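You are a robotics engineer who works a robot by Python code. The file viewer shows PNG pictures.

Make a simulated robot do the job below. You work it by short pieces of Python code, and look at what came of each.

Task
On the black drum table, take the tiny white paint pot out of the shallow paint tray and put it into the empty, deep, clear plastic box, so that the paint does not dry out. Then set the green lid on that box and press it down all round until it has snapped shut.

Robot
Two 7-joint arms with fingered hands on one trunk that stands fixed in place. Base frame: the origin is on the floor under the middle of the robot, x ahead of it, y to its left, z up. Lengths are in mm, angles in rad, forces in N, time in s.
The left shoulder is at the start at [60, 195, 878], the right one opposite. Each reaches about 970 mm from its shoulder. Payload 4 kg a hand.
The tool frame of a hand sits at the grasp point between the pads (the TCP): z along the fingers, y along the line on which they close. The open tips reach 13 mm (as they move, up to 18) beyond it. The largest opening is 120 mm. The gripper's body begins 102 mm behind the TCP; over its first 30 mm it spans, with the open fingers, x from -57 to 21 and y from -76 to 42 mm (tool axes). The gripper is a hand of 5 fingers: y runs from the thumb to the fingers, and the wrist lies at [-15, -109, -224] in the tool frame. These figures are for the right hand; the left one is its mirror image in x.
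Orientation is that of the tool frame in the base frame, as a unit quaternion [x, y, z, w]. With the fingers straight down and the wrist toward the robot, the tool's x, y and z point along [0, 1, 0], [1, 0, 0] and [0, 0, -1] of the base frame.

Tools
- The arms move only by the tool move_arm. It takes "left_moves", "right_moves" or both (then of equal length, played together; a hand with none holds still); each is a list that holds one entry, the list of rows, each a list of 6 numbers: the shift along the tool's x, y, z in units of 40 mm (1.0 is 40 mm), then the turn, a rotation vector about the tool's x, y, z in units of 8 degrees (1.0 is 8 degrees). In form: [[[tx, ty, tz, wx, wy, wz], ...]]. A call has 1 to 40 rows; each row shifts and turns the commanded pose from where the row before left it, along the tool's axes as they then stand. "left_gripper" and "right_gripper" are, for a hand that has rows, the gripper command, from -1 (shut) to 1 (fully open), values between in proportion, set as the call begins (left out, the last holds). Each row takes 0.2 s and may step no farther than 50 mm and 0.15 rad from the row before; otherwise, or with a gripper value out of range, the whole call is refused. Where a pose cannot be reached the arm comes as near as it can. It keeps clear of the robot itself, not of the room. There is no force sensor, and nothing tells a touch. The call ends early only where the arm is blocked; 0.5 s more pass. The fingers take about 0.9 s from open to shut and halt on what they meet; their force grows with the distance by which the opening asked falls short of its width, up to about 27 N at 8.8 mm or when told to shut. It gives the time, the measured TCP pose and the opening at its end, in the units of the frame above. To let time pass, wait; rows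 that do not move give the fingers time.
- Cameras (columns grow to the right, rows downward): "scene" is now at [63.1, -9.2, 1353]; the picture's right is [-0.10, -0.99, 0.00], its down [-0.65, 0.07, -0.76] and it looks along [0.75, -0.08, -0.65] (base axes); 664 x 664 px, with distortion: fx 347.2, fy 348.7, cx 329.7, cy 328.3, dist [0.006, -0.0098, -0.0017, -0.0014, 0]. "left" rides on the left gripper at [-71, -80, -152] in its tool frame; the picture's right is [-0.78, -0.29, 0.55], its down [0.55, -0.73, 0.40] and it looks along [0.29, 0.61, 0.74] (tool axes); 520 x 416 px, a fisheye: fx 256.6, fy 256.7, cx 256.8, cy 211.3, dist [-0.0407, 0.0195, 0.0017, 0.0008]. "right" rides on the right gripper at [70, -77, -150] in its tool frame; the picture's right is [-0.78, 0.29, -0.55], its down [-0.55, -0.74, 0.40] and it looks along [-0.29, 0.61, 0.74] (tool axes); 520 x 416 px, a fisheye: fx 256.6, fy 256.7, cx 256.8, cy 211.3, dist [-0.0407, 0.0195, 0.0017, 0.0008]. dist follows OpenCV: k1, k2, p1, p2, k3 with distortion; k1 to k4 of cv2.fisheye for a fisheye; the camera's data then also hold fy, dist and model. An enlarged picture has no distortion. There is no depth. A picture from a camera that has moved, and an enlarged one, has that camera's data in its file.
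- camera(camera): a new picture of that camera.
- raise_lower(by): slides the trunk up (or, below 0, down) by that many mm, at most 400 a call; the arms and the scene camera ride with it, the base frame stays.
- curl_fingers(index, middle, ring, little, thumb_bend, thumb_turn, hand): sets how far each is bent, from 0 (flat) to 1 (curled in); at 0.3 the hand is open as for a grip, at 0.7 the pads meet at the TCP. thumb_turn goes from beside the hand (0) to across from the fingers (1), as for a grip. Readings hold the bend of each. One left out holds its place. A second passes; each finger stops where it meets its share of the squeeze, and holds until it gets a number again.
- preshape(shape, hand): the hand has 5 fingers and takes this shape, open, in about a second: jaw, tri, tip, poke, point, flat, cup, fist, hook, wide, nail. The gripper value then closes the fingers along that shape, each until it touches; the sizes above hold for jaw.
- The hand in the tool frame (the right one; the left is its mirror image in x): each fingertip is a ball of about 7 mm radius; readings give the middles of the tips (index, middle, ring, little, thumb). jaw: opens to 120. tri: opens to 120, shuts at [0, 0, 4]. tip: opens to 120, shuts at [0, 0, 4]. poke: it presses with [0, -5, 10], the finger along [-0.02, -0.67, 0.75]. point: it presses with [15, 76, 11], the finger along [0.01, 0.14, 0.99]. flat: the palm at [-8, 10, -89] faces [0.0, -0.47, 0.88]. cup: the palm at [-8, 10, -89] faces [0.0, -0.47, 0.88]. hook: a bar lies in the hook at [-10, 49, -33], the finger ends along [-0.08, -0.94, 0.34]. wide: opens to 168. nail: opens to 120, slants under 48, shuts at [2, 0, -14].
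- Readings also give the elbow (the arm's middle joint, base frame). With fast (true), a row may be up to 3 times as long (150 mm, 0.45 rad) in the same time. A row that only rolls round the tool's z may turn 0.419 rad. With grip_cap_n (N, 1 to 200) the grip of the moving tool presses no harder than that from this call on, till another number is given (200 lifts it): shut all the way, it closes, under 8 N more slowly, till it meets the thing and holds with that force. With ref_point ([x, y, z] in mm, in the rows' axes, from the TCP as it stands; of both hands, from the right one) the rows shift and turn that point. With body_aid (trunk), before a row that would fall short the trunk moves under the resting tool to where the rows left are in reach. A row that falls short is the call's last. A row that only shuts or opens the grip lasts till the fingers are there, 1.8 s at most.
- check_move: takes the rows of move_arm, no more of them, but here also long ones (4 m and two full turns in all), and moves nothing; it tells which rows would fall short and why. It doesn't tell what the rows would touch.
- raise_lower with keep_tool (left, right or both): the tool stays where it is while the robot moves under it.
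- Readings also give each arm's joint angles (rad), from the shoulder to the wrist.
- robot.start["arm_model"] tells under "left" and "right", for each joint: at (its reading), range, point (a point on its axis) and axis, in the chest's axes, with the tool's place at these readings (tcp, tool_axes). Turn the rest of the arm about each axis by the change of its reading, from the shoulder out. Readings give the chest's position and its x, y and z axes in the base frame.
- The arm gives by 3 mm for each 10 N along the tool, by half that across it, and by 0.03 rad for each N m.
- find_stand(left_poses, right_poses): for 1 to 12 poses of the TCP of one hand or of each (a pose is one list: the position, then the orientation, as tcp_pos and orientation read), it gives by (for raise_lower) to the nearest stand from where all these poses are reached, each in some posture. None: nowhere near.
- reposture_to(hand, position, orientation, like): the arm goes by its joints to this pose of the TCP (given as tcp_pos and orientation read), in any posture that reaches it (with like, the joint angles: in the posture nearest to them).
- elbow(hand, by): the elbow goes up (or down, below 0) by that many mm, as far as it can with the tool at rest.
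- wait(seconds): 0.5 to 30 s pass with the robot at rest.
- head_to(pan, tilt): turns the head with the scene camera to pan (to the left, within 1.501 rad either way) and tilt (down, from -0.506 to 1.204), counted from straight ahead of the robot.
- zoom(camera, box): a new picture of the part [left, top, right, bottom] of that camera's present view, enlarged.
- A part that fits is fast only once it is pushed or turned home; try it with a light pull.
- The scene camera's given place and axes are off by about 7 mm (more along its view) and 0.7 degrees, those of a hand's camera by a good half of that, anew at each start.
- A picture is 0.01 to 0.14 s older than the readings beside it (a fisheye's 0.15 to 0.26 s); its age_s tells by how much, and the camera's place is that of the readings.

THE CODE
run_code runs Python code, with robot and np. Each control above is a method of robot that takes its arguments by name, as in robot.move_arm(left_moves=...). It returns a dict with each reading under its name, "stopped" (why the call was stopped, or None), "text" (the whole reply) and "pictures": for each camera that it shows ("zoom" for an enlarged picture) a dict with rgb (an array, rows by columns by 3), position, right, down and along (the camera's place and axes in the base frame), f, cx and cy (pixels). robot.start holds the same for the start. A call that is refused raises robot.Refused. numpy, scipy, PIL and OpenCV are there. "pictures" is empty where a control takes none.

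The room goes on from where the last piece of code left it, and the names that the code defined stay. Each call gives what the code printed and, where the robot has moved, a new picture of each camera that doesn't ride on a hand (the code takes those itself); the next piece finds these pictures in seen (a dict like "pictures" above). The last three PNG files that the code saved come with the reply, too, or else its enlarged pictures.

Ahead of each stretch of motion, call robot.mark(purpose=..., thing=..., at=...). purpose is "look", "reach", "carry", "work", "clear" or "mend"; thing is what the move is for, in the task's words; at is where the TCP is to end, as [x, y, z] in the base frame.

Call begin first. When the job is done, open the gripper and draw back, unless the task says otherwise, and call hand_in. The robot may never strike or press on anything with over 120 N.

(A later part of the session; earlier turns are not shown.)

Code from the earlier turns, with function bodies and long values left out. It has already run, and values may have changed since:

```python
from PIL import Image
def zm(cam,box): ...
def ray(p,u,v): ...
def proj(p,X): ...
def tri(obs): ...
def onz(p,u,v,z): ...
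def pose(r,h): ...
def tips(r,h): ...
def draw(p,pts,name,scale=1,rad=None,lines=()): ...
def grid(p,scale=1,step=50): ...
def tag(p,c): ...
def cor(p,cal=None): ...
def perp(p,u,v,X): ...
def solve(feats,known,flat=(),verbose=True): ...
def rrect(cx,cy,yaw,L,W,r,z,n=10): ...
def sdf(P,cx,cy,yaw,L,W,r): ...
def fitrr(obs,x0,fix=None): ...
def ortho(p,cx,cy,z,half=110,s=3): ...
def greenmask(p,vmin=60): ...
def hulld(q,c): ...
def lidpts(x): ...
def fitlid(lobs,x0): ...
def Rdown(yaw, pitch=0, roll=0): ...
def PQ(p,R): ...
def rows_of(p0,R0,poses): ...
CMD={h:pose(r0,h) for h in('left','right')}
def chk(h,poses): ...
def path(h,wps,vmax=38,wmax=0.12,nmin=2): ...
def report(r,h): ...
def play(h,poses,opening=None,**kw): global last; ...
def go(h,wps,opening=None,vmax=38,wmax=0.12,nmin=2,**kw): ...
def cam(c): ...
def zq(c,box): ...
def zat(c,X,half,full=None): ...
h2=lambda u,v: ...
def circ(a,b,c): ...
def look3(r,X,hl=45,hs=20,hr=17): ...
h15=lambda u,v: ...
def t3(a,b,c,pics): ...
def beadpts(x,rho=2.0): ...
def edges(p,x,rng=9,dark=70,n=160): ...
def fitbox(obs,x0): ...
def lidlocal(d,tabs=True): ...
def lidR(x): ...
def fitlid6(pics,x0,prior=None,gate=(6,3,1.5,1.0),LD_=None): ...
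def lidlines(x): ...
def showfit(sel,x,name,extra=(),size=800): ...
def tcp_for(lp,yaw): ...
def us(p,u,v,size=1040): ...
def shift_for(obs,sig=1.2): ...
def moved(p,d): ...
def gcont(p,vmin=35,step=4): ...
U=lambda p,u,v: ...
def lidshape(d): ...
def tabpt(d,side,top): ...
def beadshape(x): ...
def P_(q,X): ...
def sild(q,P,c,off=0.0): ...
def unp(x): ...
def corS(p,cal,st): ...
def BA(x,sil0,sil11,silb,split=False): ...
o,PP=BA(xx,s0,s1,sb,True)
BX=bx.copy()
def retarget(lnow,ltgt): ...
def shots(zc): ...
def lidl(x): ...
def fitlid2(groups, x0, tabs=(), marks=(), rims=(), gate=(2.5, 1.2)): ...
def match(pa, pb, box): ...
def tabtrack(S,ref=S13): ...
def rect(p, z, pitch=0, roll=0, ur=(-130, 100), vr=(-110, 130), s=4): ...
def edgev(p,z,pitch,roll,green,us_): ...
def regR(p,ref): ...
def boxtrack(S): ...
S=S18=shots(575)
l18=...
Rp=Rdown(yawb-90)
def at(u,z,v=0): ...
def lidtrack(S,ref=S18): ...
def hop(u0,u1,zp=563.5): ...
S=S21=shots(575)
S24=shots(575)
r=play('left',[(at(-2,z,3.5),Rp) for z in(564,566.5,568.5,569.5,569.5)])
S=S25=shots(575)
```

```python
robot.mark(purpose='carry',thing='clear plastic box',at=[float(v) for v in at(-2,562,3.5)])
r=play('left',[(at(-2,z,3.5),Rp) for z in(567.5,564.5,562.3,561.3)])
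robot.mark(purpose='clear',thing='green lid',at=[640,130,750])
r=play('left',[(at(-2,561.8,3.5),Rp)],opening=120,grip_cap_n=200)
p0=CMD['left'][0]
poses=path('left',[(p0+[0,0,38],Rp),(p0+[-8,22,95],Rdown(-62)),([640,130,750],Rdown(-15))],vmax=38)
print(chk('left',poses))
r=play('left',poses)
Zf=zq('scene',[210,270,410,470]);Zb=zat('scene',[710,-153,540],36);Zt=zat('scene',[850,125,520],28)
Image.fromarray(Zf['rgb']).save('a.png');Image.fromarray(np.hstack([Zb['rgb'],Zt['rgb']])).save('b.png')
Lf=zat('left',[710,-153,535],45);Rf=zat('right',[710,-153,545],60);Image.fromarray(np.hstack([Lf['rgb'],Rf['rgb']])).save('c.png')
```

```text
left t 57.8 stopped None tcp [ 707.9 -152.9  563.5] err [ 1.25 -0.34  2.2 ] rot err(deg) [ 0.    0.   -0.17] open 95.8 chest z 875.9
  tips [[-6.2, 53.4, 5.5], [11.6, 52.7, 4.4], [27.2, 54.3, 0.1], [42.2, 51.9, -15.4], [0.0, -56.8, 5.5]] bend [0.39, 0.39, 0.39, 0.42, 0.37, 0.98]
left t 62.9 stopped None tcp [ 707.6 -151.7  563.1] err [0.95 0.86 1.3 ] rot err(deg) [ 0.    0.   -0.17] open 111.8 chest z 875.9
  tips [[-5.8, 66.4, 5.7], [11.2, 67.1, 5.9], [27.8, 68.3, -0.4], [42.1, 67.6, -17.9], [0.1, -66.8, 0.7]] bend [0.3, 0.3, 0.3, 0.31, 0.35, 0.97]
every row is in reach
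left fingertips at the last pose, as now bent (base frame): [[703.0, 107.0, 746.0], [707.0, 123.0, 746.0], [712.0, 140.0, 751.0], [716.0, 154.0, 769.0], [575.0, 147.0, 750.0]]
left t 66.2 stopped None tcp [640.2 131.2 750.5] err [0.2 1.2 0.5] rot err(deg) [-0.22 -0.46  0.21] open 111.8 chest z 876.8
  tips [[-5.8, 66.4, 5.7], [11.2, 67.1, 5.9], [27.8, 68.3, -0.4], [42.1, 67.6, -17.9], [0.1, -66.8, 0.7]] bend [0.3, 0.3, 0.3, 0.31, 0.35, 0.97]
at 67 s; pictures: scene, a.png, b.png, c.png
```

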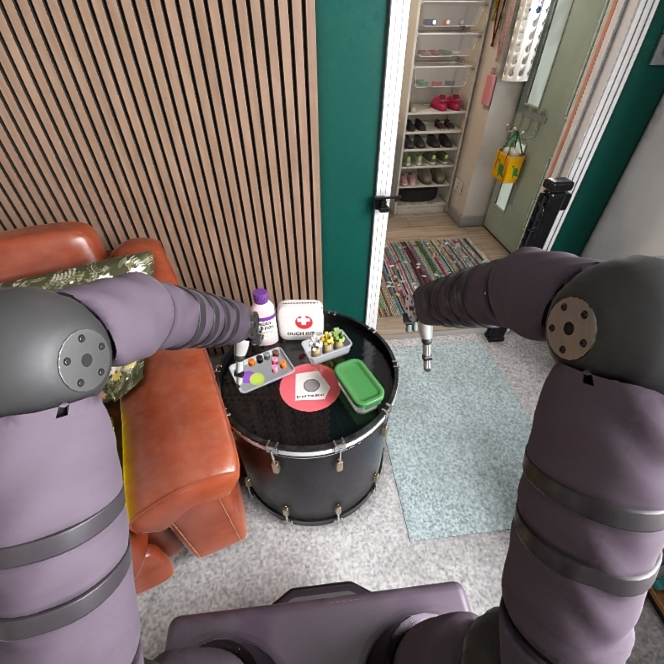

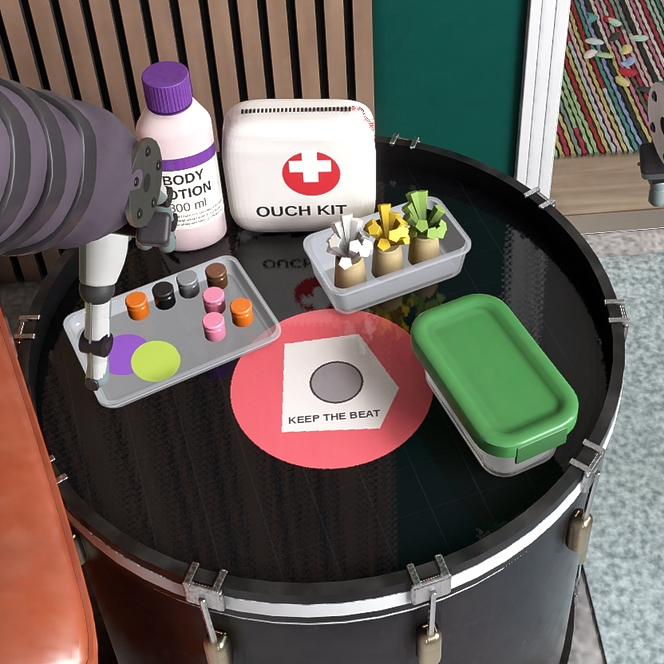

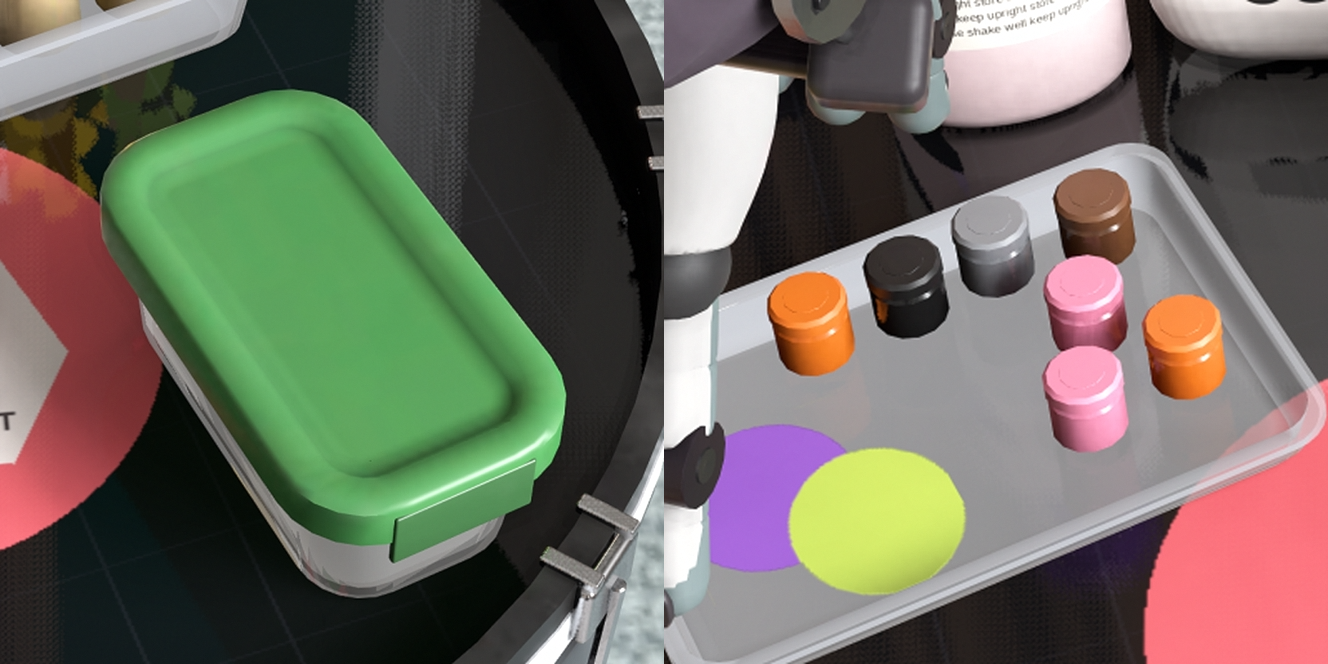

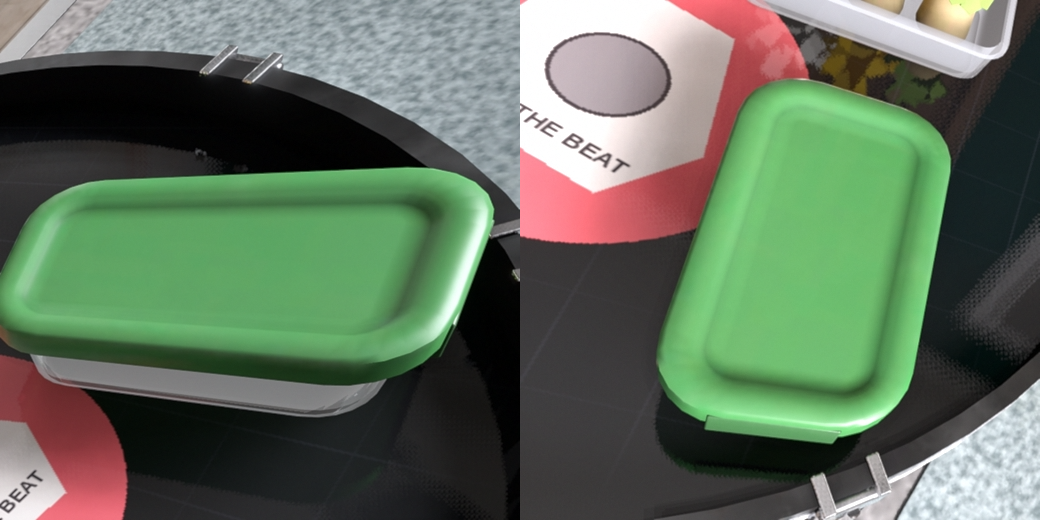

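```python
lf,stf=fitlid2({'L':[Lf],'S':[Zb],'R':[Rf]},[709,-151,567.7,21,0,0],gate=(4,2.5,1.2))
print('box moved by',lf[:2]-BX[:2],'turned',lf[3]-np.degrees(BX[2]))
```

```text
lid [ 706.96 -151.1   569.11   21.05   -0.84    0.61] sd [0.83 0.78 0.78 0.12 0.16 0.22] rms [0.32, 0.44, 0.47] [168, 157, 152]
[[ 0.59  0.56 -0.1   0.66  1.04  2.92]
 [ 0.05 -0.05 -0.14 -0.21  0.15 -0.04]
 [ 0.29 -0.88  0.17  2.04 -0.11 -0.31]]
box moved by [-2.95  0.35] turned 0.7869020499818369
at 67 s; pictures: none, as the robot has not moved
```

```python
S26=shots(575)
print('vs gripped on table');lidtrack(S26,S24)
print('vs pressed');lidtrack(S26,S21)
draw(cor(S26['A']),[],'a.png',2);draw(cor(S26['B']),[],'b.png',1040/664);draw(cor(S26['C']),[],'c.png',2)
for k in 'ABC':
    p=S26[k];print(k,((proj(cor(p),[PP[n] for n in('pB','pC','pD','c1','c2')])+.5)*1040/p['rgb'].shape[0]-.5).round().tolist())
```

```text
vs gripped on table
Bt [340, 550, 420, 690] shift px [-6.74  2.42] 0.99 0.99
Bt [670, 405, 745, 545] shift px [-6.63  3.38] 1.0 0.99
Ct [330, 460, 420, 535] shift px [-6.3  -0.83] 1.0 0.99
Ct [750, 515, 830, 595] shift px [-5.35 -0.47] 1.0 0.99
B [232, 265, 300, 420] shift px [ 1.57 -1.53] 0.66 0.99
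box shift px [-6.21  2.23] 0.994
box shift px [-6.72  3.33] 0.999
vs pressed
Bt [340, 550, 420, 690] shift px [-20.65  15.07] 0.98 0.98
Bt [670, 405, 745, 545] shift px [-22.74   9.23] 1.0 0.98
Ct [330, 460, 420, 535] shift px [-34.32   2.8 ] 1.0 0.99
Ct [750, 515, 830, 595] shift px [-27.34  -3.52] 1.0 0.99
B [232, 265, 300, 420] shift px [-19.46   8.44] 0.94 0.97
box shift px [-25.45  14.49] 0.992
box shift px [-26.61  12.7 ] 0.996
A [[269.0, 865.0], [350.0, 874.0], [375.0, 916.0], [646.0, 785.0], [631.0, 758.0]]
B [[16.0, 356.0], [168.0, 558.0], [96.0, 708.0], [808.0, 825.0], [857.0, 753.0]]
C [[457.0, 120.0], [400.0, 336.0], [199.0, 401.0], [608.0, 917.0], [708.0, 880.0]]
at 70 s; pictures: a.png, b.png, c.png
```

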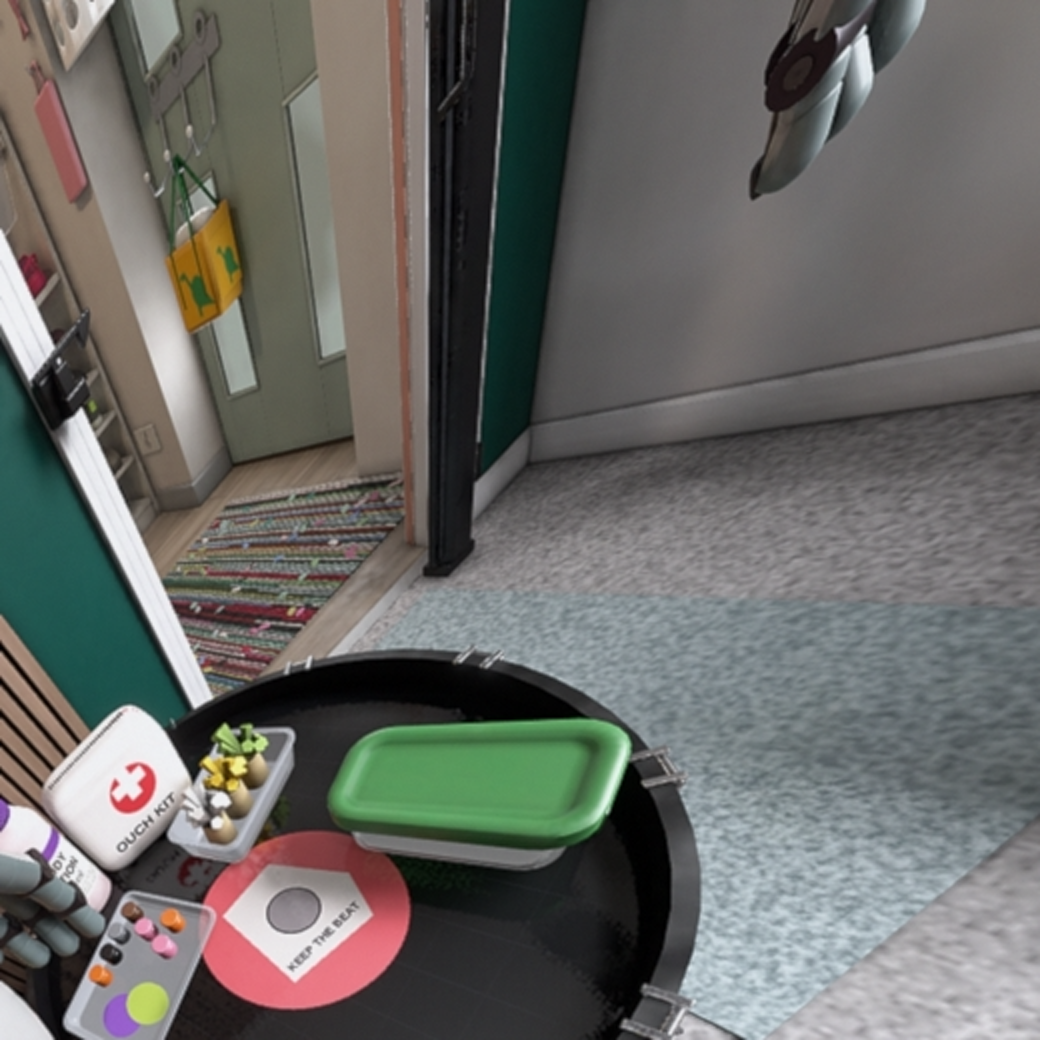

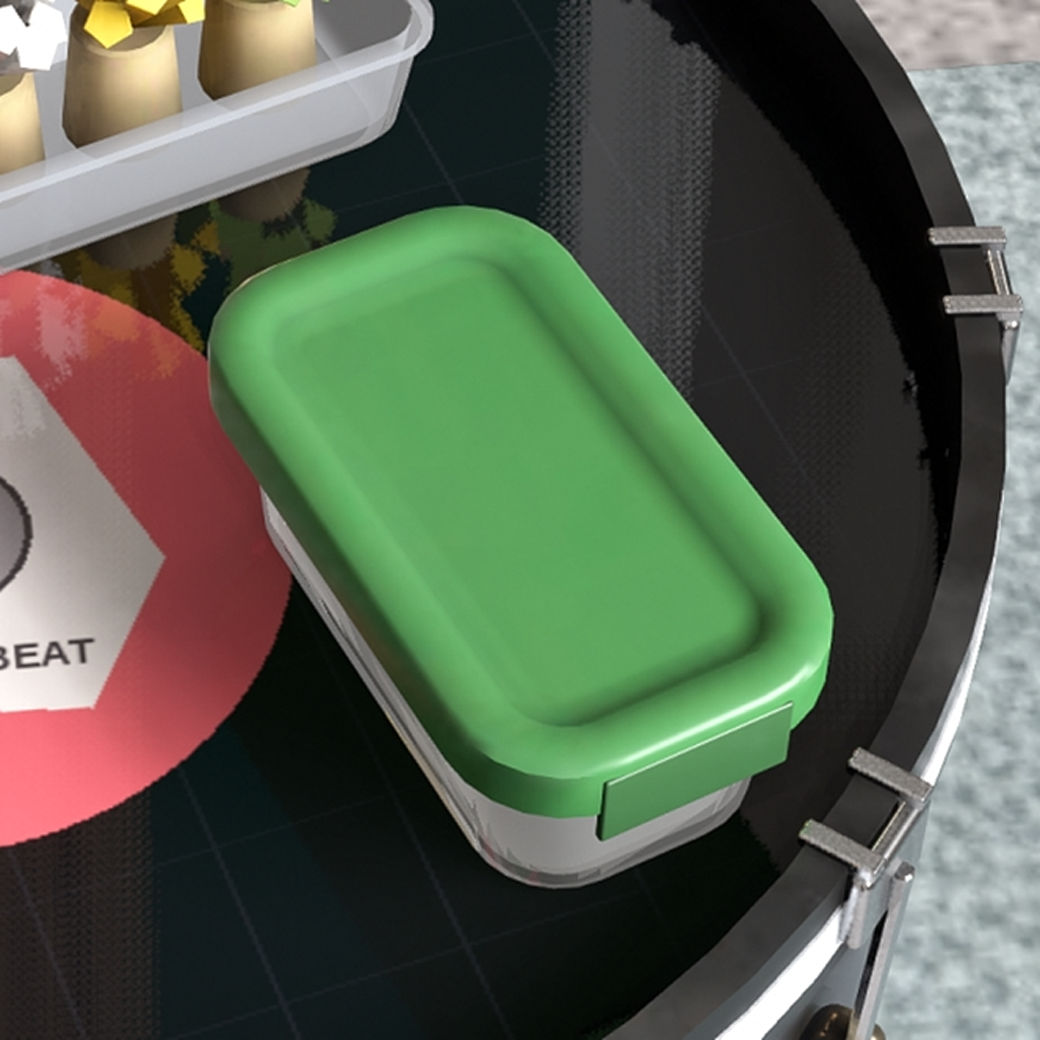

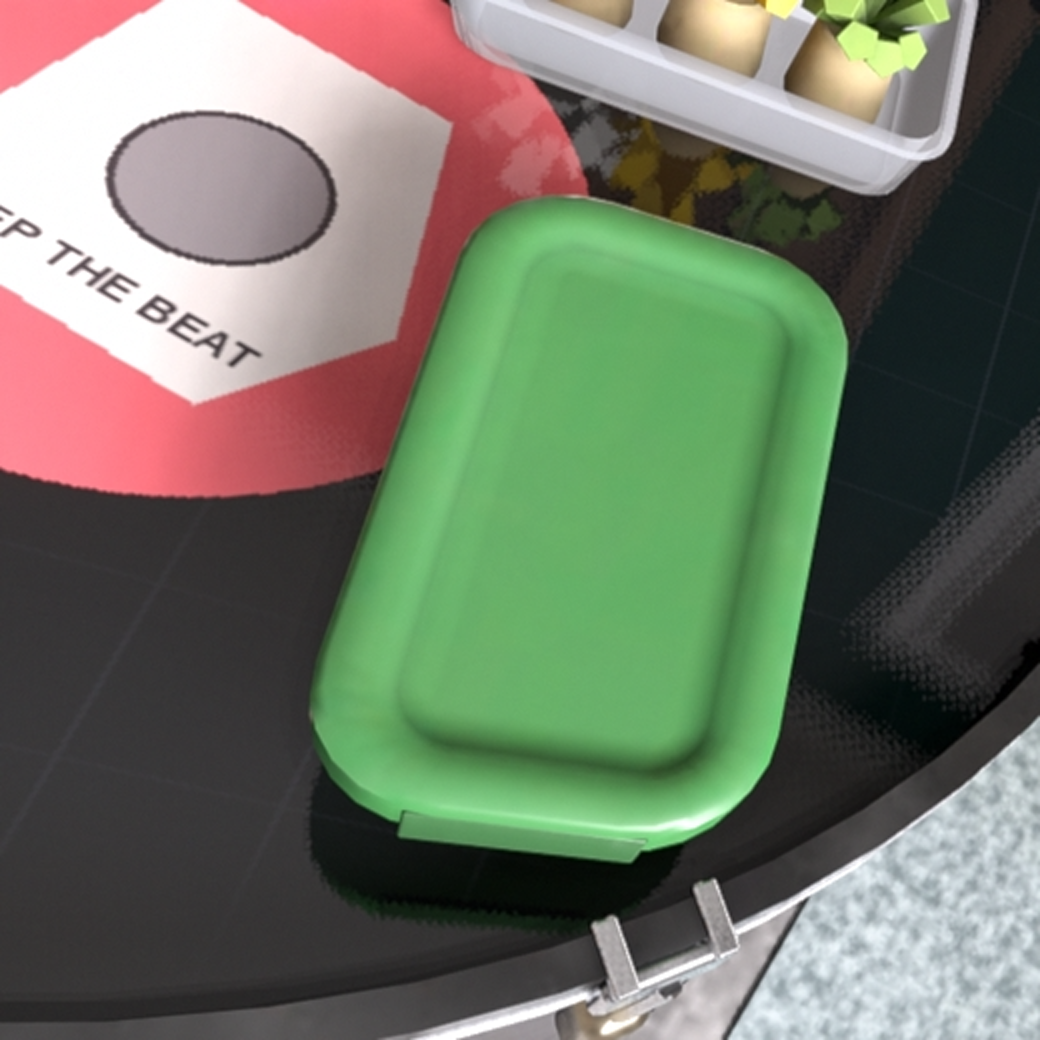

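```python
S=S26;A,B,C=S['A'],S['B'],S['C']
marks=[(*U(A,267,866),'pB'),(*U(A,348,874),'pC'),(*U(A,374,915),'pD'),(*U(B,165,558),'pC'),(*U(B,94,709),'pD'),(*U(B,806,828),'c1'),(*U(B,855,755),'c2'),(*U(C,452,123),'pB'),(*U(C,396,340),'pC'),(*U(C,194,405),'pD'),(*U(C,604,920),'c1'),(*U(C,705,883),'c2')]
tabs=[(*U(B,606,784),1,1),(*U(B,603,840),1,0),(*U(B,786,762),-1,0),(*U(B,792,705),-1,1),(*U(C,403,813),1,1),(*U(C,397,837),1,0),(*U(C,632,864),-1,0),(*U(C,647,841),-1,1)]
lf,stf=fitlid2({'L':[A,Lf],'S':[B,S['Bt'],S['Bf']],'R':[C,S['Ct']]},[708,-151,567.7,21,0,0],tabs,marks,gate=(3,2,1.2))
```

```text
lid [ 707.65 -151.53  569.07   20.77   -0.39    0.23] sd [0.22 0.13 0.37 0.08 0.11 0.16] rms [0.69, 0.36, 0.37, 0.26, 0.53, 0.34, 0.35] [28, 168, 122, 92, 73, 132, 69]
[[ 0.29  0.63  1.31  2.01  3.54  1.46]
 [ 0.26 -0.35  0.52 -0.22  0.51 -0.18]
 [ 0.4  -0.21 -0.48  1.21  1.72  1.36]]
at 70 s; pictures: none, as the robot has not moved
```

Request:
hand_in()

```text
Handed in.
```

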